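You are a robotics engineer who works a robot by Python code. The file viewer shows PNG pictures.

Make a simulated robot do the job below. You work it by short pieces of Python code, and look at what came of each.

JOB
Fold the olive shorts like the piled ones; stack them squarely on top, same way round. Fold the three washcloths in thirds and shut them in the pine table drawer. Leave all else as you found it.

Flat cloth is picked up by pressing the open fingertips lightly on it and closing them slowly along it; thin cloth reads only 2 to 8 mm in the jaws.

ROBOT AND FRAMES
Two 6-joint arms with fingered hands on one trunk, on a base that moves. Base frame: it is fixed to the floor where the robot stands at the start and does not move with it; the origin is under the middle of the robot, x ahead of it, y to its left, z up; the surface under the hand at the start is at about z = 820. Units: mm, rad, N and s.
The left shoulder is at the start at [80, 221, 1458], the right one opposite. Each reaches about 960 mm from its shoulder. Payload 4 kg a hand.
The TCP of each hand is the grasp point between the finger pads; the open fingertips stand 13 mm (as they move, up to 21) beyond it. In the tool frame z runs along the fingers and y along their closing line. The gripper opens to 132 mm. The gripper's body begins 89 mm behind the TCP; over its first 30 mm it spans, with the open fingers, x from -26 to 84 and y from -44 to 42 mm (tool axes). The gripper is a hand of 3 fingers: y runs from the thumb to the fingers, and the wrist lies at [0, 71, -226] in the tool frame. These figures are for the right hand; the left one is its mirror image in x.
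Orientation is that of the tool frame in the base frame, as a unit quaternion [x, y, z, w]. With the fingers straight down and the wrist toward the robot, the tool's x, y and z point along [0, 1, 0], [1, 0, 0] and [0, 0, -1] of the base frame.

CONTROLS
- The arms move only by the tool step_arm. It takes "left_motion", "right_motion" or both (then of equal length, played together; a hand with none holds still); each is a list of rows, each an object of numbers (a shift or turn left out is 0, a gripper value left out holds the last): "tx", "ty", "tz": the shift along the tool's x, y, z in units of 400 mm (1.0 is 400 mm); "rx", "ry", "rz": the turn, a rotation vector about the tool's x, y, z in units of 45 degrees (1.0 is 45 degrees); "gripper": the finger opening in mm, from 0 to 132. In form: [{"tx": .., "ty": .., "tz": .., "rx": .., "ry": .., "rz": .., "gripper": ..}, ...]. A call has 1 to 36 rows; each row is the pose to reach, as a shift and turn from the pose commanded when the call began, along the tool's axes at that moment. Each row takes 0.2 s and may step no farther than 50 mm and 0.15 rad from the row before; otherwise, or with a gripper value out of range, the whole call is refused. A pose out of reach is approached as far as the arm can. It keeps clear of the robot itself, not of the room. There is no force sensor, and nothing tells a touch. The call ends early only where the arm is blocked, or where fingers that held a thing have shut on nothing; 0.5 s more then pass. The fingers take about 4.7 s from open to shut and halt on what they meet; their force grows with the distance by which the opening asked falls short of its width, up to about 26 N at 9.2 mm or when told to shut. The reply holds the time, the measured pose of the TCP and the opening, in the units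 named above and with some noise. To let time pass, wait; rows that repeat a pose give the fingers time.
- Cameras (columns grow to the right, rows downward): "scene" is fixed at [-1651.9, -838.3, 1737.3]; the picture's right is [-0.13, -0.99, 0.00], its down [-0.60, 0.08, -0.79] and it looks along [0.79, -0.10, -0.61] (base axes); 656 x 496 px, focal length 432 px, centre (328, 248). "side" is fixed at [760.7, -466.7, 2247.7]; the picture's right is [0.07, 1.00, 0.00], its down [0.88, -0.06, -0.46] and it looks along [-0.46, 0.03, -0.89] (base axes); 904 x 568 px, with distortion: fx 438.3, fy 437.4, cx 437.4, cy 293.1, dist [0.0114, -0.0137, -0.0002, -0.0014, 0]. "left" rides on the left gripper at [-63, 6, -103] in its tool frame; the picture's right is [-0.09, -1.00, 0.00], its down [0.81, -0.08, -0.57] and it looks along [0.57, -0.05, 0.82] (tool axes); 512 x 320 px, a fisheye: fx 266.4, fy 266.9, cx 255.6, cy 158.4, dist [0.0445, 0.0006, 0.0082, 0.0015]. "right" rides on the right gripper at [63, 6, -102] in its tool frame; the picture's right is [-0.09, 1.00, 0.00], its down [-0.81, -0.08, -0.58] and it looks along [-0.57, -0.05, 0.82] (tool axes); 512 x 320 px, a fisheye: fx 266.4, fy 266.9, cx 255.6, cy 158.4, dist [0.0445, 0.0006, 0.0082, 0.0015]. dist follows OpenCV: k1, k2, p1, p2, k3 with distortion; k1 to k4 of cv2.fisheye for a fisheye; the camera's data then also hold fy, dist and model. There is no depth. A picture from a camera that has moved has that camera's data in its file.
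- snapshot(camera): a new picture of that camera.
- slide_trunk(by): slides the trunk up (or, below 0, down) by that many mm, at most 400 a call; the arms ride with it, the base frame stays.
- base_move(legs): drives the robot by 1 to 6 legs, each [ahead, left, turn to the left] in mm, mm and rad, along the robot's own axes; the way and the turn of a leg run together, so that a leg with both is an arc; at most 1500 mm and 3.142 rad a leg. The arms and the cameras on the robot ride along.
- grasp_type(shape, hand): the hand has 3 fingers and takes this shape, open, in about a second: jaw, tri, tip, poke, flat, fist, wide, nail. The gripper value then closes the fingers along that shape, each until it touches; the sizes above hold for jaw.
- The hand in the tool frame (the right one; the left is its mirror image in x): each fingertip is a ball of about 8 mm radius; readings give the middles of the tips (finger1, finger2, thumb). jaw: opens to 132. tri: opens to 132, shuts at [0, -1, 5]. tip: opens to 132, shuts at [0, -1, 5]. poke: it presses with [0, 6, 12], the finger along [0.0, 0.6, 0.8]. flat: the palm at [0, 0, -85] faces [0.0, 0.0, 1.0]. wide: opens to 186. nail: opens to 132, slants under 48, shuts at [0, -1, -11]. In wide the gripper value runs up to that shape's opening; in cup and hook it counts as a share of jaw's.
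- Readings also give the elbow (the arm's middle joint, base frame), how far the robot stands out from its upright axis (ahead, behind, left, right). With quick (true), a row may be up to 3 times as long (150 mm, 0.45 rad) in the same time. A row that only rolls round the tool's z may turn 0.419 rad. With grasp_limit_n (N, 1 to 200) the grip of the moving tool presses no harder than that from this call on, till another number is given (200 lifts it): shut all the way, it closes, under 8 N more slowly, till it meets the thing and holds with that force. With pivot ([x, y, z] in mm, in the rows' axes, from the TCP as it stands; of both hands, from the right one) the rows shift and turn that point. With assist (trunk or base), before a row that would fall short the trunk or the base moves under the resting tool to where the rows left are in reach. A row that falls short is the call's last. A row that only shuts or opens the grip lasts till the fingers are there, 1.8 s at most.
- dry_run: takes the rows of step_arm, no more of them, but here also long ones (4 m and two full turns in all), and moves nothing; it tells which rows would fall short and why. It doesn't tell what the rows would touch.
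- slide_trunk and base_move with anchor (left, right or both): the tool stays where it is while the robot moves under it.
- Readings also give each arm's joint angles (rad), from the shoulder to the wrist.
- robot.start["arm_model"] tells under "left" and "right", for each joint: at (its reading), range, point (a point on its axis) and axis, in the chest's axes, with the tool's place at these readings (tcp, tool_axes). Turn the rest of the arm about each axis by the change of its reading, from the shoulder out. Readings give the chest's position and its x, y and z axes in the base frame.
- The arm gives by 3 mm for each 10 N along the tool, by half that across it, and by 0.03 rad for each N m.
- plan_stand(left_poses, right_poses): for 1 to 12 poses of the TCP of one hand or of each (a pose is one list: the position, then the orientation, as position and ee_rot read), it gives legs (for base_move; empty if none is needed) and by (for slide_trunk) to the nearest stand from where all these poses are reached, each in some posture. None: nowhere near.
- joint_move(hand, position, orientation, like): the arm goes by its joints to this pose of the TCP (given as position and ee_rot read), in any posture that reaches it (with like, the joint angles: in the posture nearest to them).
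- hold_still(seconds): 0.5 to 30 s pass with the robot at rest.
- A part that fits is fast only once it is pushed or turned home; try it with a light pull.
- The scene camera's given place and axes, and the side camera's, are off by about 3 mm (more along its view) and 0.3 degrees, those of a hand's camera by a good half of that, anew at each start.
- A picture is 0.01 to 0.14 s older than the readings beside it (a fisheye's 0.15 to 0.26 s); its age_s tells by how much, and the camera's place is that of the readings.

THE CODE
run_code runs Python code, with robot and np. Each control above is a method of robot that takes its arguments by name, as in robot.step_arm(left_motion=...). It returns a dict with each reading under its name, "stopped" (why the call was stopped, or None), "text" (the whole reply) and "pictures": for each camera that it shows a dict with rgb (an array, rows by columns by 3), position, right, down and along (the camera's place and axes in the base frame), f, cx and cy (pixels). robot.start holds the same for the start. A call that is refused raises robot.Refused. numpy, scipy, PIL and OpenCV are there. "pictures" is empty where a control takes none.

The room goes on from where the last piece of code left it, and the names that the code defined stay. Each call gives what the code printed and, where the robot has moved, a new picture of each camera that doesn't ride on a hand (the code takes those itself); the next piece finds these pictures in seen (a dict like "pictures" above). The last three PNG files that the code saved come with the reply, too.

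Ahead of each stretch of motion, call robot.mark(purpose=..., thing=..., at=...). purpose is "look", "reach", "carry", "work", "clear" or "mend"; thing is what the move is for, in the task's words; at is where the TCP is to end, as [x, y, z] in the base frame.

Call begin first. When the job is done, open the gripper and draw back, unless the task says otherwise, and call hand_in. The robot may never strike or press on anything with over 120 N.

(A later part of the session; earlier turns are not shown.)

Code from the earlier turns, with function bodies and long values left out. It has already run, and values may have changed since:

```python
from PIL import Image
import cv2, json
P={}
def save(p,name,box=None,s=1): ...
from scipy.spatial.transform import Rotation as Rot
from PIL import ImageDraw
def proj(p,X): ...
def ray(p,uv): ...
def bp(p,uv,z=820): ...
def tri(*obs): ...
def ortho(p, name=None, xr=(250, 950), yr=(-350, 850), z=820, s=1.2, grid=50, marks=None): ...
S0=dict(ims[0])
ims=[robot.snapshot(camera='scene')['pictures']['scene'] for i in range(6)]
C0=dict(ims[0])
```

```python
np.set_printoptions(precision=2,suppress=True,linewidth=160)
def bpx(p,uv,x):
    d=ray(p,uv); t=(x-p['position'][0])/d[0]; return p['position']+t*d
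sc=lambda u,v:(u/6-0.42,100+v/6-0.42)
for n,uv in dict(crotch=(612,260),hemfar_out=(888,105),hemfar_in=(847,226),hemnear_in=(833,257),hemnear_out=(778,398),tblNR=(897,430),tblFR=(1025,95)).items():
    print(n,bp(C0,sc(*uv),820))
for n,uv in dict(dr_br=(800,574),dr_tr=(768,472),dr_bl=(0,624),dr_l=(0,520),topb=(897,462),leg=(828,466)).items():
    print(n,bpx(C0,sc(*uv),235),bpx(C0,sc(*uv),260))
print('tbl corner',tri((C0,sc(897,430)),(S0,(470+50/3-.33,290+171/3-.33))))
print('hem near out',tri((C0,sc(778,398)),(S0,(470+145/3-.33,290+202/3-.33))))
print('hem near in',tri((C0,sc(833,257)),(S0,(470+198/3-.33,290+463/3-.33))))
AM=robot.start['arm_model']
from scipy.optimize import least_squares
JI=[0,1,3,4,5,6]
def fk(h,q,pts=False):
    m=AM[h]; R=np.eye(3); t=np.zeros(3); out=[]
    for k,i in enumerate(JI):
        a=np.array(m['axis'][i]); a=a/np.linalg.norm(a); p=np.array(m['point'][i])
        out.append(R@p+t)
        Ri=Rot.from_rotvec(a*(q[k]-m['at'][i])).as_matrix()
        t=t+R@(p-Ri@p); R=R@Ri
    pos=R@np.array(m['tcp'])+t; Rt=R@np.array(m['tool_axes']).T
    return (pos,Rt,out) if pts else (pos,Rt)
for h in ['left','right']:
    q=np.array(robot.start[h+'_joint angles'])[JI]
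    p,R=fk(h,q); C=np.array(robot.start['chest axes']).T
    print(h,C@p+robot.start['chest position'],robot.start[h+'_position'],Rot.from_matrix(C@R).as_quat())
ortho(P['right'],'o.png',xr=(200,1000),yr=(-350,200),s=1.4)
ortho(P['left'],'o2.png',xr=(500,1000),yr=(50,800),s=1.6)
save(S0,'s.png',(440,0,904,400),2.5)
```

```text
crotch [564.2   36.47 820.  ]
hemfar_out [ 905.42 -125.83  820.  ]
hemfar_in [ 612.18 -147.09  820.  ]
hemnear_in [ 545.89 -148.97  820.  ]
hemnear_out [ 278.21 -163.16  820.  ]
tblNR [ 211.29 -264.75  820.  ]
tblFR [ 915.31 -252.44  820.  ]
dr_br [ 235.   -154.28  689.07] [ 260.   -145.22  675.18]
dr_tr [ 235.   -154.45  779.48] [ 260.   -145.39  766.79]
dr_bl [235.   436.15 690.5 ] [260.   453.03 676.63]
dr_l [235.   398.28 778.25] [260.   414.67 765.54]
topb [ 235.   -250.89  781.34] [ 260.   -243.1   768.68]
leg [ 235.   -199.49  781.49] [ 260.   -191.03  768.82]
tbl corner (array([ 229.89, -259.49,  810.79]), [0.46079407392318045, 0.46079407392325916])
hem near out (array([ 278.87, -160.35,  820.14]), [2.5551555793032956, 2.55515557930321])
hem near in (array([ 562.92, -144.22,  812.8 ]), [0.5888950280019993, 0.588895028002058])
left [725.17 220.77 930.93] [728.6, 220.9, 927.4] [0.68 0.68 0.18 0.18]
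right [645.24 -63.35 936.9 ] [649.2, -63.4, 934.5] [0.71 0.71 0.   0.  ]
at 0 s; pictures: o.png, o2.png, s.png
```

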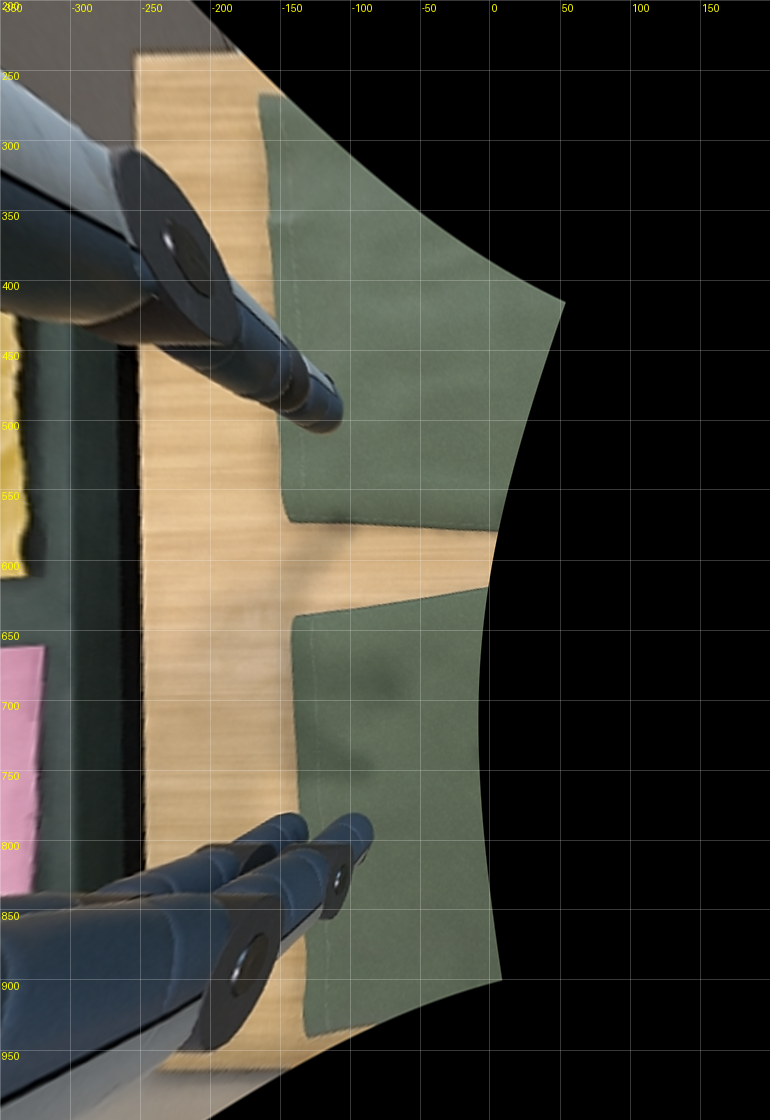

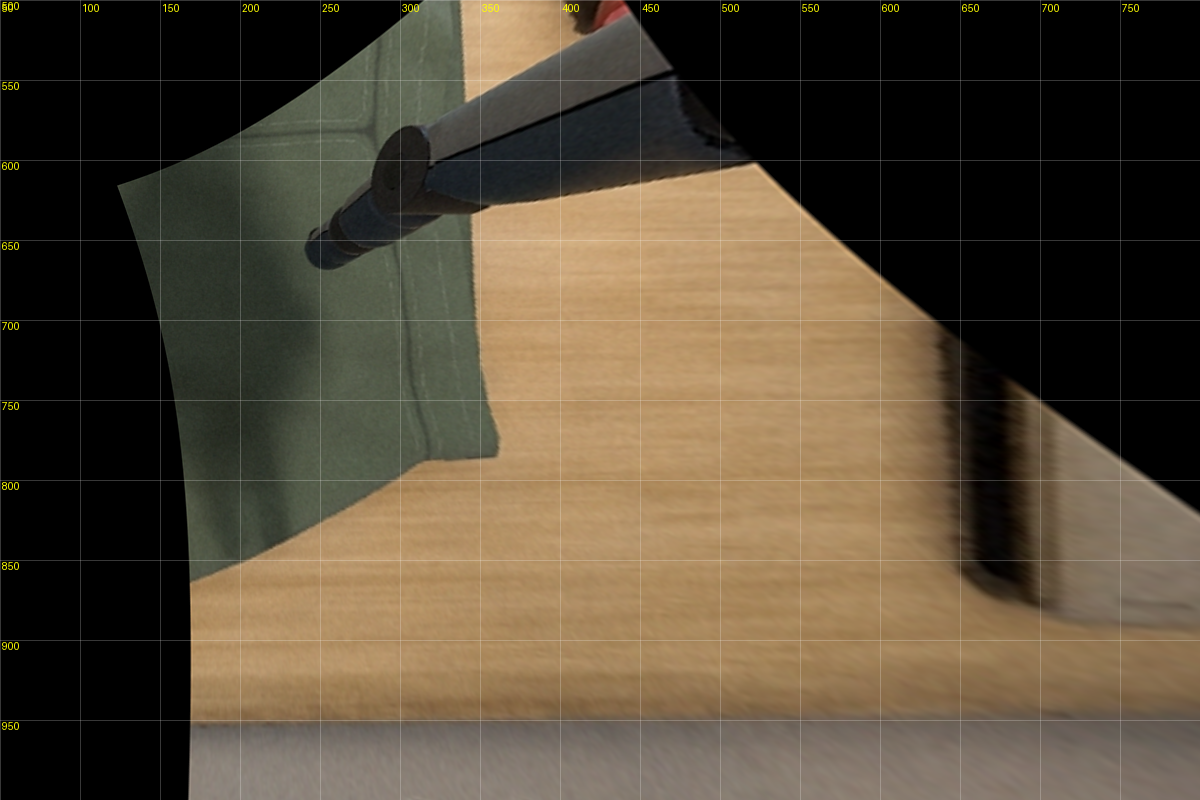

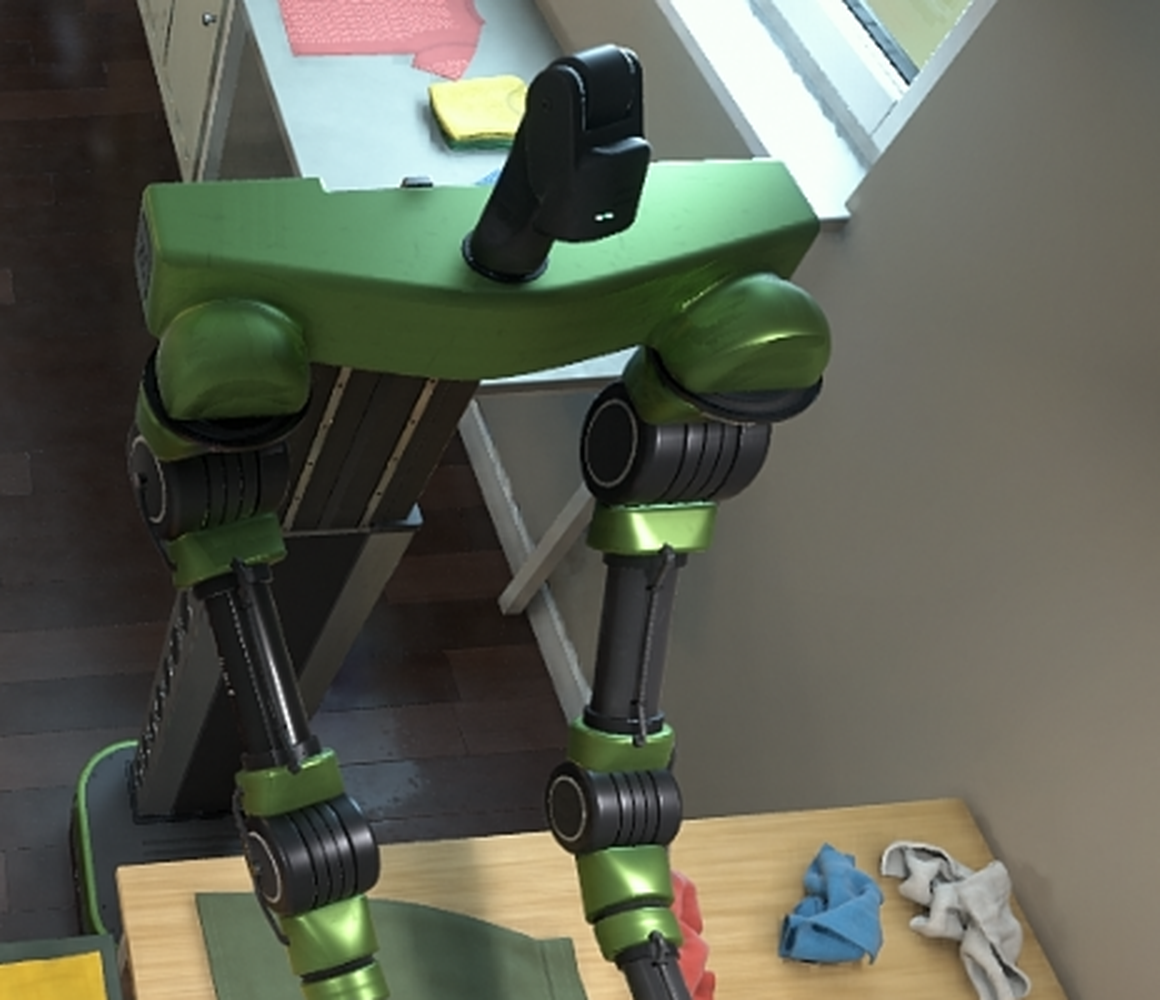

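```python
def Rz(a): return Rot.from_rotvec([0,0,a]).as_matrix()
def Rx(a): return Rot.from_rotvec([a,0,0]).as_matrix()
def Ry(a): return Rot.from_rotvec([0,a,0]).as_matrix()
rad=np.radians
def down(yaw_deg):  # fingers down, tool y along heading yaw
    y=np.array([np.cos(rad(yaw_deg)),np.sin(rad(yaw_deg)),0]); z=np.array([0,0,-1.]); return np.stack([np.cross(y,z),y,z],1)
LIM={h:np.array(AM[h]['range'])[JI] for h in AM}
_ax={h:[np.array(AM[h]['axis'][i])/np.linalg.norm(AM[h]['axis'][i]) for i in JI] for h in AM}
_pt={h:[np.array(AM[h]['point'][i]) for i in JI] for h in AM}
_at={h:np.array(AM[h]['at'])[JI] for h in AM}
def rodr(a,t):
    K=np.array([[0,-a[2],a[1]],[a[2],0,-a[0]],[-a[1],a[0],0]]); return np.eye(3)+np.sin(t)*K+(1-np.cos(t))*K@K
def fkj(h,q):
    R=np.eye(3); t=np.zeros(3); ps=[]; axs=[]
    for k in range(6):
        p=_pt[h][k]; ps.append(R@p+t); axs.append(R@_ax[h][k])
        Ri=rodr(_ax[h][k],q[k]-_at[h][k]); t=t+R@(p-Ri@p); R=R@Ri
    pos=R@np.array(AM[h]['tcp'])+t+np.array([3.5,0,-3]); Rt=R@np.array(AM[h]['tool_axes']).T
    return pos,Rt,ps,axs
def to_chest(st,p,R):
    B=Rz(st[2]); c=np.array([st[0],st[1],st[3]])+B@np.array([5.,0,0])
    return B.T@(np.array(p)-c),B.T@R
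def from_chest(st,p):
    B=Rz(st[2]); return B@p+np.array([st[0],st[1],st[3]])+B@np.array([5.,0,0])
def ik(h,st,p,R,q0,it=40):
    pc,Rc=to_chest(st,p,R); q=np.array(q0,float)
    for i in range(it):
        pos,Rt,ps,axs=fkj(h,q)
        e=np.r_[(pc-pos)/300,Rot.from_matrix(Rc@Rt.T).as_rotvec()]
        if np.linalg.norm(e)<1e-3: break
        J=np.array([np.r_[np.cross(a,pos-pp)/300,a] for a,pp in zip(axs,ps)]).T
        dq=J.T@np.linalg.solve(J@J.T+1e-3*np.eye(6),e)
        m=np.abs(dq).max()
        if m>0.35: dq*=0.35/m
        q=np.clip(q+dq,LIM[h][:,0],LIM[h][:,1])
    return q,np.linalg.norm(e)
def margin(h,q): return np.minimum(q-LIM[h][:,0],LIM[h][:,1]-q)
def iks(h,st,p,R):
    out=[]
    for a in (-2,-0.7,0.7,2):
        for b in (-1.2,1.2):
            for c in (-2,0,2):
                q,e=ik(h,st,p,R,[0,0.5,1.2,a,b,c])
                if e<3e-3 and not any(np.abs(q-o).max()<0.1 for o in out): out.append(q)
    return out
def track(h,st,path,q0):
    qs=[];es=[];q=q0
    for pr in path:
        q,e=ik(h,st,pr[0],pr[1],q); qs.append(q); es.append(e)
    return np.array(qs),np.array(es)
def slerp(R0,R1,s): return Rot.from_rotvec(Rot.from_matrix(R1@R0.T).as_rotvec()*s).as_matrix()@R0
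def sm(s): s=np.clip(s,0,1); return s*s*(3-2*s)
def foldpath(h,p0,p1,yaw0,tilt=45,n=30,fw=0):
    sg=1 if h=='right' else -1
    out=[]; r=np.linalg.norm((p1-p0)[:2])/2
    for i in range(n+1):
        s=i/n; a=np.pi*s
        k=1/(abs(np.cos(a))**1.5+abs(np.sin(a))**1.5)**(1/1.5)
        p=(p0+p1)/2-(p1-p0)/2*np.cos(a)*k+np.array([0,0,r*np.sin(a)*k*0.96])
        R=Rz(-sg*rad(fw)*sm(s))@Rx(sg*rad(tilt)*sm(s*4))@Rz(-sg*np.pi*sm(s))@down(yaw0)
        out.append((p,R))
    return out
for st in [(100,110,0,1458),(150,110,0,1458),(150,110,0,1380),(200,110,0,1458)]:
  print(st)
  for h,p0,p1,yaws in [('right',np.array([305,-110,835.]),np.array([900,-82,845.]),(-90,90)),('left',np.array([395,285,835.]),np.array([757,300,845.]),(90,-90))]:
    for yaw in yaws:
        path=foldpath(h,p0,p1,yaw)
        for q0 in iks(h,st,*path[0]):
            qs,es=track(h,st,path,q0)
            print(' ',h,yaw,q0,'->',qs[-1],'err',es.max().round(3),'mar',np.min([margin(h,q) for q in qs],0),'step',np.abs(np.diff(qs,axis=0)).max().round(2))
print(bp(S0,(496,328),250),bp(S0,(440+415/2.5,528/2.5),1000))
```

```text
(100, 110, 0, 1458)
  right -90 [ 0.52 -0.65  2.12  0.61 -1.81  1.09] -> [ 0.15  1.1   0.03  0.05 -1.12  3.  ] err 1.708 mar [1.03 0.5  0.   1.32 0.   0.  ] step 0.61
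  right -90 [ 0.52 -0.65  2.12 -2.53  1.81 -2.05] -> [ 0.11  0.88  0.38 -2.86  1.25  1.48] err 0.415 mar [1.03 0.5  0.25 0.   0.   0.95] step 0.45
  right 90 [-0.54 -0.65  2.11 -0.61 -1.82 -1.08] -> [ 0.25  0.93  0.09  1.31 -1.71  0.96] err 1.642 mar [1.14 0.5  0.05 1.33 0.   1.25] step 0.74
  right 90 [-0.54 -0.65  2.11  2.54  1.82  2.06] -> [0.2  1.14 0.12 2.86 1.89 3.  ] err 3.314 mar [1.33 0.5  0.   0.   0.   0.  ] step 1.44
  left 90 [ 0.12 -0.45  2.01  0.69 -1.64  1.47] -> [ 0.19  0.84  0.38  0.07 -1.24  3.  ] err 1.725 mar [1.28 0.7  0.06 1.43 0.06 0.  ] step 0.5
  left 90 [ 0.12 -0.45  2.01 -2.45  1.64 -1.67] -> [ 0.14  0.65  0.65 -2.86  1.32  1.41] err 0.244 mar [1.28 0.7  0.51 0.   0.06 1.33] step 0.19
  left -90 [-0.5  -0.38  1.96 -0.64 -1.9  -1.18] -> [ 0.3   0.68  0.41  1.32 -1.79  1.03] err 1.143 mar [1.36 0.77 0.37 1.54 0.   1.49] step 0.28
  left -90 [-0.5  -0.38  1.96  2.51  1.9   1.96] -> [0.27 0.93 0.38 2.86 2.01 3.  ] err 2.814 mar [1.36 0.77 0.   0.   0.   0.  ] step 1.25
(150, 110, 0, 1458)
  right -90 [ 0.78 -0.76  2.16  0.5  -1.89  0.83] -> [ 0.16  1.07  0.03  0.06 -1.1   3.  ] err 1.651 mar [0.78 0.39 0.   1.3  0.   0.  ] step 0.43
  right -90 [ 0.78 -0.76  2.16 -2.64  1.89 -2.31] -> [ 0.12  1.02  0.03 -2.86  1.06  1.4 ] err 0.643 mar [0.78 0.39 0.   0.   0.   0.69] step 0.55
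  right 90 [-0.79 -0.76  2.15 -0.49 -1.9  -0.82] -> [ 0.26  0.76  0.38  1.33 -1.77  1.08] err 1.81 mar [0.9  0.36 0.   1.11 0.   1.17] step 1.0
  right 90 [-0.79 -0.76  2.15  2.65  1.9   2.32] -> [ 0.35  2.16  0.03 -1.45  1.51 -3.  ] err 4.22 mar [1.07 0.   0.   0.   0.   0.  ] step 5.34
  left 90 [ 0.16 -0.59  2.09  0.69 -1.62  1.41] -> [ 0.2   0.86  0.25  0.08 -1.13  3.  ] err 1.527 mar [1.17 0.57 0.02 1.44 0.   0.  ] step 0.6
  left 90 [ 0.16 -0.59  2.09 -2.45  1.62 -1.73] -> [ 0.15  0.44  1.02 -2.86  1.48  1.41] err 0.246 mar [1.17 0.57 0.42 0.   0.   1.26] step 0.19
  left -90 [-0.63 -0.49  2.03 -0.59 -1.94 -1.05] -> [ 0.33  0.65  0.39  1.31 -1.81  0.99] err 1.304 mar [1.24 0.64 0.32 1.5  0.   1.46] step 0.33
  left -90 [-0.63 -0.49  2.03  2.55  1.94  2.09] -> [0.3  0.89 0.39 2.86 2.01 3.  ] err 2.843 mar [1.24 0.64 0.   0.   0.   0.  ] step 0.95
(150, 110, 0, 1380)
  left 90 [ 0.16 -0.6   2.32  0.71 -1.79  1.55] -> [ 0.21  0.74  0.71  0.09 -1.47  3.  ] err 1.558 mar [1.17 0.55 0.2  1.34 0.   0.  ] step 0.18
  left 90 [ 0.16 -0.6   2.32 -2.43  1.79 -1.59] -> [ 0.15  0.41  1.29 -2.86  1.72  1.43] err 0.244 mar [1.17 0.55 0.2  0.   0.   1.41] step 0.18
(200, 110, 0, 1458)
  left 90 [ 0.23 -0.72  2.14  0.68 -1.6   1.3 ] -> [ 0.22  0.59  0.75  0.09 -1.36  3.  ] err 1.528 mar [1.01 0.43 0.32 1.46 0.   0.  ] step 0.19
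  left 90 [ 0.23 -0.72  2.14 -2.46  1.6  -1.84] -> [ 0.17  0.28  1.26 -2.86  1.56  1.4 ] err 0.247 mar [1.01 0.43 0.32 0.   0.   1.12] step 0.2
  left -90 [-0.81 -0.59  2.09 -0.5  -1.99 -0.85] -> [ 0.36  0.54  0.52  1.31 -1.84  1.01] err 1.513 mar [1.06 0.5  0.2  1.46 0.   1.4 ] step 0.39
  left -90 [-0.81 -0.59  2.09  2.64  1.99  2.29] -> [0.33 0.85 0.39 2.86 2.01 3.  ] err 2.857 mar [1.06 0.5  0.   0.   0.   0.  ] step 1.24
[ -71.37 -119.88  250.  ] [-181.58  199.82 1000.  ]
at 0 s; pictures: none, as the robot has not moved
```

```python
def foldpath(h,p0,p1,yaw0,tilt=45,tend=30,n=24,fw=0,roll=180):
    sg=1 if h=='right' else -1
    out=[]; r=np.linalg.norm((p1-p0)[:2])/2
    for i in range(n+1):
        s=i/n; a=np.pi*s
        k=1/(abs(np.cos(a))**1.5+abs(np.sin(a))**1.5)**(1/1.5)
        p=(p0+p1)/2-(p1-p0)/2*np.cos(a)*k+np.array([0,0,r*np.sin(a)*k*0.96])
        tl=tilt*sm(s*3)+(tend-tilt)*sm((s-0.5)*2)
        R=Ry(-rad(fw)*sm(s*1.5))@Rx(sg*rad(tl))@Rz(-sg*rad(roll)*s)@down(yaw0)
        out.append((p,R))
    return out
res=[]
import itertools,time
t0=time.time()
for bx,bz,hd,fw,tend in itertools.product((100,160,220),(1458,1380),(0,),(15,30),(20,35)):
    st=(bx,120,hd,bz); line=[]
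    for h,p0,p1,yaw in [('right',np.array([305,-110,835.]),np.array([900,-82,845.]),90),('left',np.array([395,285,835.]),np.array([757,300,845.]),-90)]:
        path=foldpath(h,p0,p1,yaw,fw=fw,tend=tend,tilt=35)
        q0,e=ik(h,st,*path[0],[-0.5,-0.5,2,-0.6,-1.8,-1.1])
        qs,es=track(h,st,path,q0)
        line.append((h[0],es[0].round(2),es[1:-5].max().round(2),es[-1].round(2),np.min([margin(h,q) for q in qs],0)[2:]))
    print(st,fw,tend,line)
print(time.time()-t0)
```

```text
(100, 120, 0, 1458) 15 20 [('r', np.float64(0.0), np.float64(1.65), np.float64(0.27), array([0.  , 1.47, 0.  , 1.61])), ('l', np.float64(0.0), np.float64(0.96), np.float64(0.0), array([0.41, 1.79, 0.  , 1.85]))]
(100, 120, 0, 1458) 15 35 [('r', np.float64(0.0), np.float64(1.65), np.float64(0.39), array([0.  , 1.47, 0.  , 1.61])), ('l', np.float64(0.0), np.float64(0.96), np.float64(0.03), array([0.4 , 1.61, 0.  , 1.85]))]
(100, 120, 0, 1458) 30 20 [('r', np.float64(0.0), np.float64(1.45), np.float64(0.18), array([0.  , 1.66, 0.  , 1.64])), ('l', np.float64(0.0), np.float64(0.65), np.float64(0.0), array([0.39, 1.72, 0.  , 1.85]))]
(100, 120, 0, 1458) 30 35 [('r', np.float64(0.0), np.float64(1.45), np.float64(0.31), array([0.  , 1.58, 0.  , 1.64])), ('l', np.float64(0.0), np.float64(0.65), np.float64(0.0), array([0.39, 1.56, 0.  , 1.85]))]
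(100, 120, 0, 1380) 15 20 [('r', np.float64(0.0), np.float64(2.3), np.float64(0.15), array([0.  , 0.03, 0.  , 0.  ])), ('l', np.float64(0.13), np.float64(1.45), np.float64(0.0), array([0.04, 1.64, 0.  , 1.69]))]
(100, 120, 0, 1380) 15 35 [('r', np.float64(0.0), np.float64(2.3), np.float64(0.25), array([0.  , 0.03, 0.  , 0.  ])), ('l', np.float64(0.13), np.float64(1.45), np.float64(0.0), array([0.04, 1.58, 0.  , 1.69]))]
(100, 120, 0, 1380) 30 20 [('r', np.float64(0.0), np.float64(2.43), np.float64(0.05), array([0., 0., 0., 0.])), ('l', np.float64(0.13), np.float64(1.15), np.float64(0.0), array([0.09, 1.74, 0.  , 1.69]))]
(100, 120, 0, 1380) 30 35 [('r', np.float64(0.0), np.float64(2.5), np.float64(0.2), array([0., 0., 0., 0.])), ('l', np.float64(0.13), np.float64(1.15), np.float64(0.0), array([0.09, 1.54, 0.  , 1.69]))]
(160, 120, 0, 1458) 15 20 [('r', np.float64(0.0), np.float64(1.74), np.float64(0.12), array([0.  , 1.13, 0.  , 1.57])), ('l', np.float64(0.0), np.float64(1.09), np.float64(0.0), array([0.25, 1.8 , 0.  , 1.87]))]
(160, 120, 0, 1458) 15 35 [('r', np.float64(0.0), np.float64(1.74), np.float64(0.25), array([0.  , 1.13, 0.  , 1.57])), ('l', np.float64(0.0), np.float64(1.09), np.float64(0.0), array([0.25, 1.61, 0.  , 1.98]))]
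(160, 120, 0, 1458) 30 20 [('r', np.float64(0.0), np.float64(1.53), np.float64(0.03), array([0.  , 1.45, 0.  , 1.59])), ('l', np.float64(0.0), np.float64(0.71), np.float64(0.0), array([0.25, 1.73, 0.  , 1.99]))]
(160, 120, 0, 1458) 30 35 [('r', np.float64(0.0), np.float64(1.53), np.float64(0.19), array([0.  , 1.45, 0.  , 1.59])), ('l', np.float64(0.0), np.float64(0.71), np.float64(0.0), array([0.25, 1.57, 0.  , 1.99]))]
(160, 120, 0, 1380) 15 20 [('r', np.float64(0.05), np.float64(2.77), np.float64(3.11), array([0., 0., 0., 0.])), ('l', np.float64(0.21), np.float64(1.62), np.float64(0.0), array([0.  , 1.42, 0.  , 1.66]))]
(160, 120, 0, 1380) 15 35 [('r', np.float64(0.05), np.float64(2.64), np.float64(2.9), array([0., 0., 0., 0.])), ('l', np.float64(0.21), np.float64(1.62), np.float64(0.0), array([0.  , 1.42, 0.  , 1.8 ]))]
(160, 120, 0, 1380) 30 20 [('r', np.float64(0.05), np.float64(2.7), np.float64(0.0), array([0., 0., 0., 0.])), ('l', np.float64(0.21), np.float64(1.24), np.float64(0.0), array([0.  , 1.74, 0.  , 1.87]))]
(160, 120, 0, 1380) 30 35 [('r', np.float64(0.05), np.float64(2.78), np.float64(0.04), array([0., 0., 0., 0.])), ('l', np.float64(0.21), np.float64(1.24), np.float64(0.0), array([0.  , 1.53, 0.  , 1.87]))]
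(220, 120, 0, 1458) 15 20 [('r', np.float64(0.01), np.float64(3.46), np.float64(4.1), array([0., 0., 0., 0.])), ('l', np.float64(0.05), np.float64(1.23), np.float64(0.0), array([0.07, 1.8 , 0.  , 1.84]))]
(220, 120, 0, 1458) 15 35 [('r', np.float64(0.01), np.float64(2.7), np.float64(0.11), array([0., 0., 0., 0.])), ('l', np.float64(0.05), np.float64(1.23), np.float64(0.0), array([0.07, 1.6 , 0.  , 1.98]))]
(220, 120, 0, 1458) 30 20 [('r', np.float64(0.01), np.float64(1.58), np.float64(0.0), array([0.  , 1.09, 0.  , 1.45])), ('l', np.float64(0.05), np.float64(0.76), np.float64(0.0), array([0.12, 1.74, 0.  , 1.98]))]
(220, 120, 0, 1458) 30 35 [('r', np.float64(0.01), np.float64(1.58), np.float64(0.05), array([0.  , 1.09, 0.  , 1.45])), ('l', np.float64(0.05), np.float64(0.76), np.float64(0.0), array([0.12, 1.57, 0.  , 1.98]))]
(220, 120, 0, 1380) 15 20 [('r', np.float64(0.27), np.float64(2.69), np.float64(3.05), array([0., 0., 0., 0.])), ('l', np.float64(0.34), np.float64(1.71), np.float64(0.0), array([0.  , 1.05, 0.  , 1.64]))]
(220, 120, 0, 1380) 15 35 [('r', np.float64(0.27), np.float64(2.62), np.float64(2.86), array([0., 0., 0., 0.])), ('l', np.float64(0.34), np.float64(1.71), np.float64(0.0), array([0.  , 1.05, 0.  , 1.75]))]
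(220, 120, 0, 1380) 30 20 [('r', np.float64(0.27), np.float64(2.95), np.float64(3.2), array([0., 0., 0., 0.])), ('l', np.float64(0.34), np.float64(1.25), np.float64(0.0), array([0.  , 1.59, 0.  , 1.9 ]))]
(220, 120, 0, 1380) 30 35 [('r', np.float64(0.27), np.float64(2.87), np.float64(3.0), array([0., 0., 0., 0.])), ('l', np.float64(0.34), np.float64(1.25), np.float64(0.0), array([0.  , 1.52, 0.  , 1.96]))]
12.205508708953857
at 0 s; pictures: none, as the robot has not moved
```

```python
H=['left','right']
last=dict(robot.start)
cmd={h:(np.array(last[h+'_position'],float),Rot.from_quat(last[h+'_ee_rot']).as_matrix()) for h in H}
def meas(h,r=None):
    r=r or last; return np.array(r[h+'_position'],float),Rot.from_quat(r[h+'_ee_rot']).as_matrix()
def stand(r=None):
    r=r or last; b=r['robot x, y, heading']; return (b[0],b[1],b[2],r['chest position'][2])
def curq(h): return np.array(last[h+'_joint angles'])[JI]
def ang(R0,R1): return Rot.from_matrix(R1@R0.T).magnitude()
def show(r=None):
    r=r or last
    print('t',r['clock'],'stopped:',r['stopped'],'stand',np.array(stand(r)))
    for h in H:
        p,R=meas(h,r); print(' ',h,p,'dev',p-cmd[h][0],'ang',round(ang(R,cmd[h][1]),3),'w',r[h+'_width'],'q',np.array(r[h+'_joint angles'])[JI],'tips',r[h+'_fingertips'])
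def mkrows(h,path):
    p0,R0=cmd[h]; rows=[]
    for w in path:
        t=R0.T@(w[0]-p0)/400; rv=Rot.from_matrix(R0.T@w[1]).as_rotvec()/(np.pi/4)
        row=dict(tx=t[0],ty=t[1],tz=t[2],rx=rv[0],ry=rv[1],rz=rv[2]); row={k:float(v) for k,v in row.items()}
        if len(w)>2 and w[2] is not None: row['gripper']=float(w[2])
        rows.append(row)
    return rows
def dry(paths):
    n=max(len(p) for p in paths.values()); k=int(np.ceil(n/36))
    a={h+'_motion':mkrows(h,(p+[p[-1]]*(n-len(p)))[::-1][::k][::-1]) for h,p in paths.items()}
    r=robot.dry_run(**a); return r['text']
def run(paths,quiet=False,**kw):
    global last
    n=max(len(p) for p in paths.values())
    paths={h:list(p)+[p[-1]]*(n-len(p)) for h,p in paths.items()}
    k=int(np.ceil(n/36)); m=int(np.ceil(n/k))
    for i in range(0,n,m):
        a={h+'_motion':mkrows(h,p[i:i+m]) for h,p in paths.items()}
        last=robot.step_arm(**a,**kw)
        if last['stopped']:
            print('STOPPED',last['text'])
            for h in paths: cmd[h]=meas(h)
            return False
        for h,p in paths.items(): cmd[h]=(np.array(p[i:i+m][-1][0],float),p[i:i+m][-1][1])
    if not quiet: show()
    return True
def resample(dense,v=35,w=0.12,ease=3,nmin=1):
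    # dense: dict hand-> equal-length list of (p,R[,g]); gives rows with an eased common timing
    hs=list(dense); n=len(dense[hs[0]])
    d=np.array([max(max(np.linalg.norm(dense[h][i+1][0]-dense[h][i][0])/v,ang(dense[h][i][1],dense[h][i+1][1])/w) for h in hs) for i in range(n-1)])+1e-6
    S=np.r_[0,np.cumsum(d)]; L=S[-1]
    N=max(nmin,1)
    while True:
        sp=np.array([min(1,(i+1)/ease,(N-i)/ease) for i in range(N)])
        if sp.sum()>=L: break
        N+=1
    T=np.cumsum(sp)/sp.sum()*L
    out={h:[] for h in hs}
    for t in T:
        i=min(np.searchsorted(S,t,side='right')-1,n-2); f=min(1,(t-S[i])/d[i])
        for h in hs:
            a,b=dense[h][i],dense[h][i+1]
            g=b[2] if len(b)>2 else None
            out[h].append((a[0]+(b[0]-a[0])*f,slerp(a[1],b[1],f),g))
    return out
def line(a,b,n=20,g=None):
    return [(a[0]+(np.array(b[0],float)-a[0])*s,slerp(a[1],b[1],s),g) for s in np.linspace(0,1,n+1)]
def fkb(h,st,q):
    p,R,ps,_=fkj(h,q); return from_chest(st,p),Rz(st[2])@R,[from_chest(st,x) for x in ps]
def ikpos(h,st,p,q0,it=40):
    pc,_=to_chest(st,p,np.eye(3)); q=np.array(q0,float)
    for i in range(it):
        pos,Rt,ps,axs=fkj(h,q); e=(pc-pos)/300
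        if np.linalg.norm(e)<5e-4: break
        J=np.array([np.cross(a,pos-pp)/300 for a,pp in zip(axs[:3],ps[:3])]).T
        dq=J.T@np.linalg.solve(J@J.T+1e-3*np.eye(3),e); m=np.abs(dq).max()
        if m>0.3: dq*=0.3/m
        q[:3]=np.clip(q[:3]+dq,LIM[h][:3,0],LIM[h][:3,1])
    return q,np.linalg.norm(e)
def wristblend(h,st,pts,Ra,Rb,qa,qb,prof=None,g=None):
    # TCP follows pts, wrist joints blend from qa to qb; ends are exact
    out=[];q=np.array(qa,float);n=len(pts)-1;err=0
    for i,p in enumerate(pts):
        s=i/n; f=prof(s) if prof else s
        q=q.copy(); q[3:]=qa[3:]+(qb[3:]-qa[3:])*f
        q,e=ikpos(h,st,p,q); err=max(err,e)
        out.append([np.array(p,float),fkb(h,st,q)[1],g])
    Da=Ra@out[0][1].T; Db=Rb@out[-1][1].T
    for i,o in enumerate(out): o[1]=slerp(Da,Db,i/n)@o[1]
    return [tuple(o) for o in out],err
def arc(p0,p1,n=40,e=1.5,hk=0.96):
    r=np.linalg.norm((p1-p0)[:2])/2; out=[]
    for i in range(n+1):
        a=np.pi*i/n; k=1/(abs(np.cos(a))**e+abs(np.sin(a))**e)**(1/e)
        out.append((p0+p1)/2-(p1-p0)/2*np.cos(a)*k+np.array([0,0,r*np.sin(a)*k*hk]))
    return out
def report(h,st,path,q0,every=4):
    qs,es=track(h,st,path,q0)
    for i in list(range(0,len(path),every)):
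        p,R=path[i][:2]; ps=fkb(h,st,qs[i])[2]
        print(i,p.round(0),'z',R[:,2],'y',R[:,1],'q',qs[i],'e',round(es[i],3),'wr',ps[4].round(0))
    print('max err',es.max().round(3),'margins',np.min([margin(h,q) for q in qs],0))
    return qs
st=(175,130,0,1458)
for h,p0,p1,yaw,sg,fw,te in [('right',np.array([305,-105,837.]),np.array([900,-82,845.]),90,1,38,20),('left',np.array([393,282,837.]),np.array([757,298,845.]),-90,-1,20,30)]:
    Ra=down(yaw); Rb=Ry(-rad(fw))@Rx(sg*rad(te))@down(-yaw)
    qa,ea=ik(h,st,p0,Ra,[-0.5,-0.5,2,-0.6*sg,-1.8,-1.1*sg]); qb,eb=ik(h,st,p1,Rb,[0.2,0.5,0.6,1*sg,-1.5,1.2*sg])
    print(h,qa,ea,qb,eb)
    path,err=wristblend(h,st,arc(p0,p1),Ra,Rb,qa,qb); print(err); report(h,st,path,qa)
```

```text
right [-0.89 -0.83  2.18 -0.44 -1.9  -0.7 ] 0.0008381960572216013 [ 0.25  0.62  0.5   1.23 -1.32  0.46] 6.924854715314962e-05
0.35058541875479377
0 [ 305. -105.  837.] z [ 0.  0. -1.] y [-0.  1. -0.] q [-0.89 -0.83  2.18 -0.44 -1.9  -0.7 ] e 0.001 wr [ 302.  -34. 1066.]
4 [ 337. -104.  920.] z [ 0.3   0.11 -0.95] y [0.79 0.53 0.31] q [-0.   -0.92  2.48 -0.27 -1.84 -0.59] e 0.0 wr [ 321.  -91. 1159.]
8 [ 387. -102.  989.] z [ 0.47  0.1  -0.88] y [0.85 0.21 0.48] q [ 0.22 -0.86  2.57 -0.11 -1.96 -0.49] e 0.157 wr [ 337. -110. 1193.]
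12 [ 446. -100. 1046.] z [ 0.59  0.11 -0.8 ] y [ 0.8 -0.   0.6] q [ 0.3  -0.7   2.57  0.07 -2.01 -0.33] e 0.22 wr [ 376. -128. 1211.]
16 [ 516.  -97. 1095.] z [ 0.76  0.11 -0.64] y [ 0.65 -0.16  0.75] q [ 0.31 -0.56  2.57  0.26 -2.01 -0.13] e 0.286 wr [ 406. -139. 1230.]
20 [ 602.  -94. 1127.] z [ 0.93  0.12 -0.35] y [ 0.37 -0.27  0.89] q [ 0.29 -0.47  2.57  0.4  -1.74 -0.07] e 0.157 wr [ 426. -143. 1245.]
24 [ 689.  -90. 1097.] z [ 0.96  0.16 -0.25] y [ 0.29 -0.44  0.85] q [ 0.27 -0.3   2.36  0.57 -1.55 -0.01] e 0.0 wr [ 491. -157. 1217.]
28 [ 759.  -87. 1050.] z [ 0.94  0.19 -0.29] y [ 0.35 -0.64  0.69] q [ 0.26 -0.12  2.06  0.73 -1.5   0.11] e 0.0 wr [ 569. -176. 1168.]
32 [818. -85. 994.] z [ 0.9   0.22 -0.38] y [ 0.39 -0.81  0.45] q [ 0.26  0.04  1.72  0.9  -1.44  0.22] e 0.0 wr [ 640. -192. 1115.]
36 [868. -83. 927.] z [ 0.82  0.26 -0.52] y [ 0.38 -0.92  0.13] q [ 0.25  0.24  1.3   1.07 -1.38  0.34] e 0.0 wr [ 707. -207. 1056.]
40 [900. -82. 845.] z [ 0.58  0.34 -0.74] y [ 0.21 -0.94 -0.27] q [ 0.25  0.62  0.5   1.23 -1.32  0.46] e 0.0 wr [ 781. -226.  996.]
max err 0.319 margins [0.97 0.22 0.   1.63 0.   2.3 ]
left [-0.81 -0.5   2.05 -0.52 -2.01 -0.88] 0.03245476059051616 [ 0.27  0.26  1.1   1.22 -1.64  0.96] 8.621134618708687e-05
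0.00017658986523022446
0 [393. 282. 837.] z [ 0.  0. -1.] y [ 0. -1.  0.] q [-0.81 -0.5   2.05 -0.52 -2.01 -0.88] e 0.032 wr [ 389.  211. 1066.]
4 [412. 283. 888.] z [ 0.17 -0.19 -0.97] y [ 0.36 -0.9   0.24] q [-0.55 -0.59  2.27 -0.35 -2.   -0.69] e 0.0 wr [ 397.  263. 1126.]
8 [443. 284. 930.] z [ 0.36 -0.27 -0.89] y [ 0.61 -0.65  0.45] q [-0.34 -0.62  2.4  -0.17 -1.96 -0.49] e 0.0 wr [ 401.  299. 1166.]
12 [479. 286. 966.] z [ 0.53 -0.28 -0.8 ] y [ 0.71 -0.36  0.6 ] q [-0.17 -0.62  2.47 -0.   -1.91 -0.31] e 0.0 wr [ 406.  324. 1191.]
16 [522. 288. 996.] z [ 0.66 -0.26 -0.7 ] y [ 0.71 -0.06  0.7 ] q [-0.05 -0.57  2.49  0.17 -1.87 -0.12] e 0.0 wr [ 419.  343. 1206.]
20 [ 575.  290. 1016.] z [ 0.75 -0.24 -0.62] y [0.66 0.21 0.72] q [ 0.04 -0.47  2.45  0.34 -1.83  0.06] e 0.0 wr [ 449.  358. 1209.]
24 [628. 292. 998.] z [ 0.76 -0.23 -0.61] y [0.64 0.46 0.62] q [ 0.11 -0.33  2.28  0.52 -1.79  0.23] e 0.0 wr [ 499.  376. 1184.]
28 [671. 294. 970.] z [ 0.72 -0.24 -0.65] y [0.61 0.66 0.43] q [ 0.15 -0.21  2.08  0.69 -1.75  0.41] e 0.0 wr [ 549.  396. 1151.]
32 [707. 296. 936.] z [ 0.64 -0.28 -0.71] y [0.55 0.82 0.17] q [ 0.2  -0.08  1.85  0.87 -1.71  0.59] e 0.0 wr [ 598.  418. 1112.]
36 [738. 297. 895.] z [ 0.51 -0.37 -0.78] y [ 0.42  0.89 -0.14] q [ 0.23  0.06  1.55  1.04 -1.67  0.78] e 0.0 wr [ 649.  443. 1064.]
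40 [757. 298. 845.] z [ 0.3  -0.5  -0.81] y [ 0.17  0.87 -0.47] q [ 0.27  0.26  1.1   1.22 -1.64  0.96] e 0.0 wr [699. 472. 998.]
max err 0.032 margins [1.06 0.53 0.07 1.64 0.   2.05]
at 0 s; pictures: none, as the robot has not moved
```

```python
def tent(p0,p1,n=40,e0=1.15,e1=1.05,hk=0.97,sig=1.2):
    from scipy.ndimage import gaussian_filter1d
    r=np.linalg.norm((p1-p0)[:2])/2; out=[]
    for i in range(n+1):
        a=np.pi*i/n; e=e0 if a<np.pi/2 else e1; k=1/(abs(np.cos(a))**e+abs(np.sin(a))**e)**(1/e)
        out.append((p0+p1)/2-(p1-p0)/2*np.cos(a)*k+np.array([0,0,r*np.sin(a)*k*hk]))
    o=np.array(out); ext=np.vstack([2*o[0]-o[8:0:-1],o,2*o[-1]-o[-2:-10:-1]])
    return list(gaussian_filter1d(ext,sig,axis=0)[8:-8])
for bx,bz,fw in itertools.product((70,100,130),(1458,1500),(45,60)):
    st=(bx,125,0,bz); s=f'{st} {fw}'
    for h,p0,p1,yaw,sg,f,te in [('right',np.array([305,-105,837.]),np.array([898,-82,848.]),90,1,fw,18),('left',np.array([393,282,837.]),np.array([757,298,845.]),-90,-1,25,28)]:
        Ra=down(yaw); Rb=Ry(-rad(f))@Rx(sg*rad(te))@down(-yaw)
        qa,ea=ik(h,st,p0,Ra,[-0.5,-0.5,2,-0.6*sg,-1.8,-1.1*sg]); qb,eb=ik(h,st,p1,Rb,[0.2,0.5,0.6,1*sg,-1.5,1.2*sg])
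        path,err=wristblend(h,st,tent(p0,p1),Ra,Rb,qa,qb)
        qs,es=track(h,st,path,qa)
        s+=f' | {h} {ea:.2f} {err:.2f} {eb:.2f} el {qs[:,2].min():.2f} {qs[:,2].max():.2f} j5 {qs[:,4].min():.2f}'
    print(s)
```

```text
(70, 125, 0, 1458) 45 | right 0.00 0.20 0.18 el 0.40 2.50 j5 -1.77 | left 0.00 0.97 3.51 el 0.03 2.23 j5 -1.93
(70, 125, 0, 1458) 60 | right 0.00 0.18 0.19 el 0.51 2.48 j5 -1.77 | left 0.00 0.97 3.51 el 0.03 2.23 j5 -1.93
(70, 125, 0, 1500) 45 | right 0.00 0.26 0.27 el 0.03 2.39 j5 -1.68 | left 0.00 0.03 0.08 el 0.12 2.12 j5 -1.83
(70, 125, 0, 1500) 60 | right 0.00 0.28 0.28 el 0.39 2.38 j5 -1.68 | left 0.00 0.03 0.08 el 0.12 2.12 j5 -1.83
(100, 125, 0, 1458) 45 | right 0.00 0.13 0.11 el 0.16 2.55 j5 -1.79 | left 0.00 0.00 0.00 el 0.77 2.32 j5 -1.95
(100, 125, 0, 1458) 60 | right 0.00 0.12 0.14 el 0.42 2.54 j5 -1.79 | left 0.00 0.00 0.00 el 0.77 2.32 j5 -1.95
(100, 125, 0, 1500) 45 | right 0.00 0.19 0.21 el 0.03 2.44 j5 -1.70 | left 0.00 0.00 0.00 el 0.21 2.19 j5 -1.85
(100, 125, 0, 1500) 60 | right 0.00 0.19 0.20 el 0.21 2.43 j5 -1.70 | left 0.00 0.00 0.00 el 0.21 2.19 j5 -1.85
(130, 125, 0, 1458) 45 | right 0.00 0.06 0.05 el 0.03 2.57 j5 -1.82 | left 0.00 0.46 3.39 el 0.26 2.33 j5 -1.97
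(130, 125, 0, 1458) 60 | right 0.00 0.05 0.06 el 0.35 2.57 j5 -1.82 | left 0.00 0.46 3.39 el 0.26 2.33 j5 -1.97
(130, 125, 0, 1500) 45 | right 0.00 0.13 0.13 el 0.03 2.49 j5 -1.73 | left 0.00 0.00 0.00 el 0.69 2.26 j5 -1.88
(130, 125, 0, 1500) 60 | right 0.00 0.14 0.15 el 0.35 2.48 j5 -1.73 | left 0.00 0.00 0.00 el 0.69 2.26 j5 -1.88
at 0 s; pictures: none, as the robot has not moved
```

```python
def base(legs,anchor=None):
    global last
    s0=stand()
    last=robot.base_move(legs=legs,**({'anchor':anchor} if anchor else {}))
    for h in H: cmd[h]=meas(h)
    show()
def trunk(by,anchor=None):
    global last
    last=robot.slide_trunk(by=by,**({'anchor':anchor} if anchor else {}))
    for h in H: cmd[h]=meas(h)
    show()
def snap(c,n=1):
    ims=[robot.snapshot(camera=c)['pictures'][c] for i in range(n)]
    p=dict(ims[-1]); 
    if n>1:
        p['rgb']=np.mean([i['rgb'] for i in ims],0).astype(np.uint8)
        for k in ('position','right','down','along'): p[k]=np.mean([i[k] for i in ims],0)
    return p
robot.mark(purpose='reach',thing='olive shorts',at=[305,-105,837])
base([[60,125,0]])
S1=snap('side',4); L1=snap('left',3); R1=snap('right',3)
ortho(S1,'o.png',xr=(200,1000),yr=(-300,700),s=1.4,z=823)
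ortho(R1,'o2.png',xr=(400,1000),yr=(-300,250),s=1.6,z=823)
ortho(L1,'o3.png',xr=(500,1000),yr=(200,1000),s=1.6,z=823)
```

```text
t 2.2 stopped: None stand [  59.7  126.1   -0.  1458.3]
  left [788.5 345.1 927.8] dev [0. 0. 0.] ang 0.0 w 131.9 q [ 0.    0.64  0.99  0.   -1.82  0.  ] tips [[-12.0, 74.1, 6.0], [12.2, 74.4, 4.7], [0.0, -74.5, 4.3]]
  right [709.5  60.9 934.6] dev [0. 0. 0.] ang 0.0 w 131.9 q [-0.24  0.98  0.35  0.17 -2.01  0.26] tips [[11.9, 74.9, 5.2], [-11.8, 73.8, 4.6], [0.5, -75.2, 3.7]]
at 2 s; pictures: scene, side, o.png, o2.png, o3.png
```

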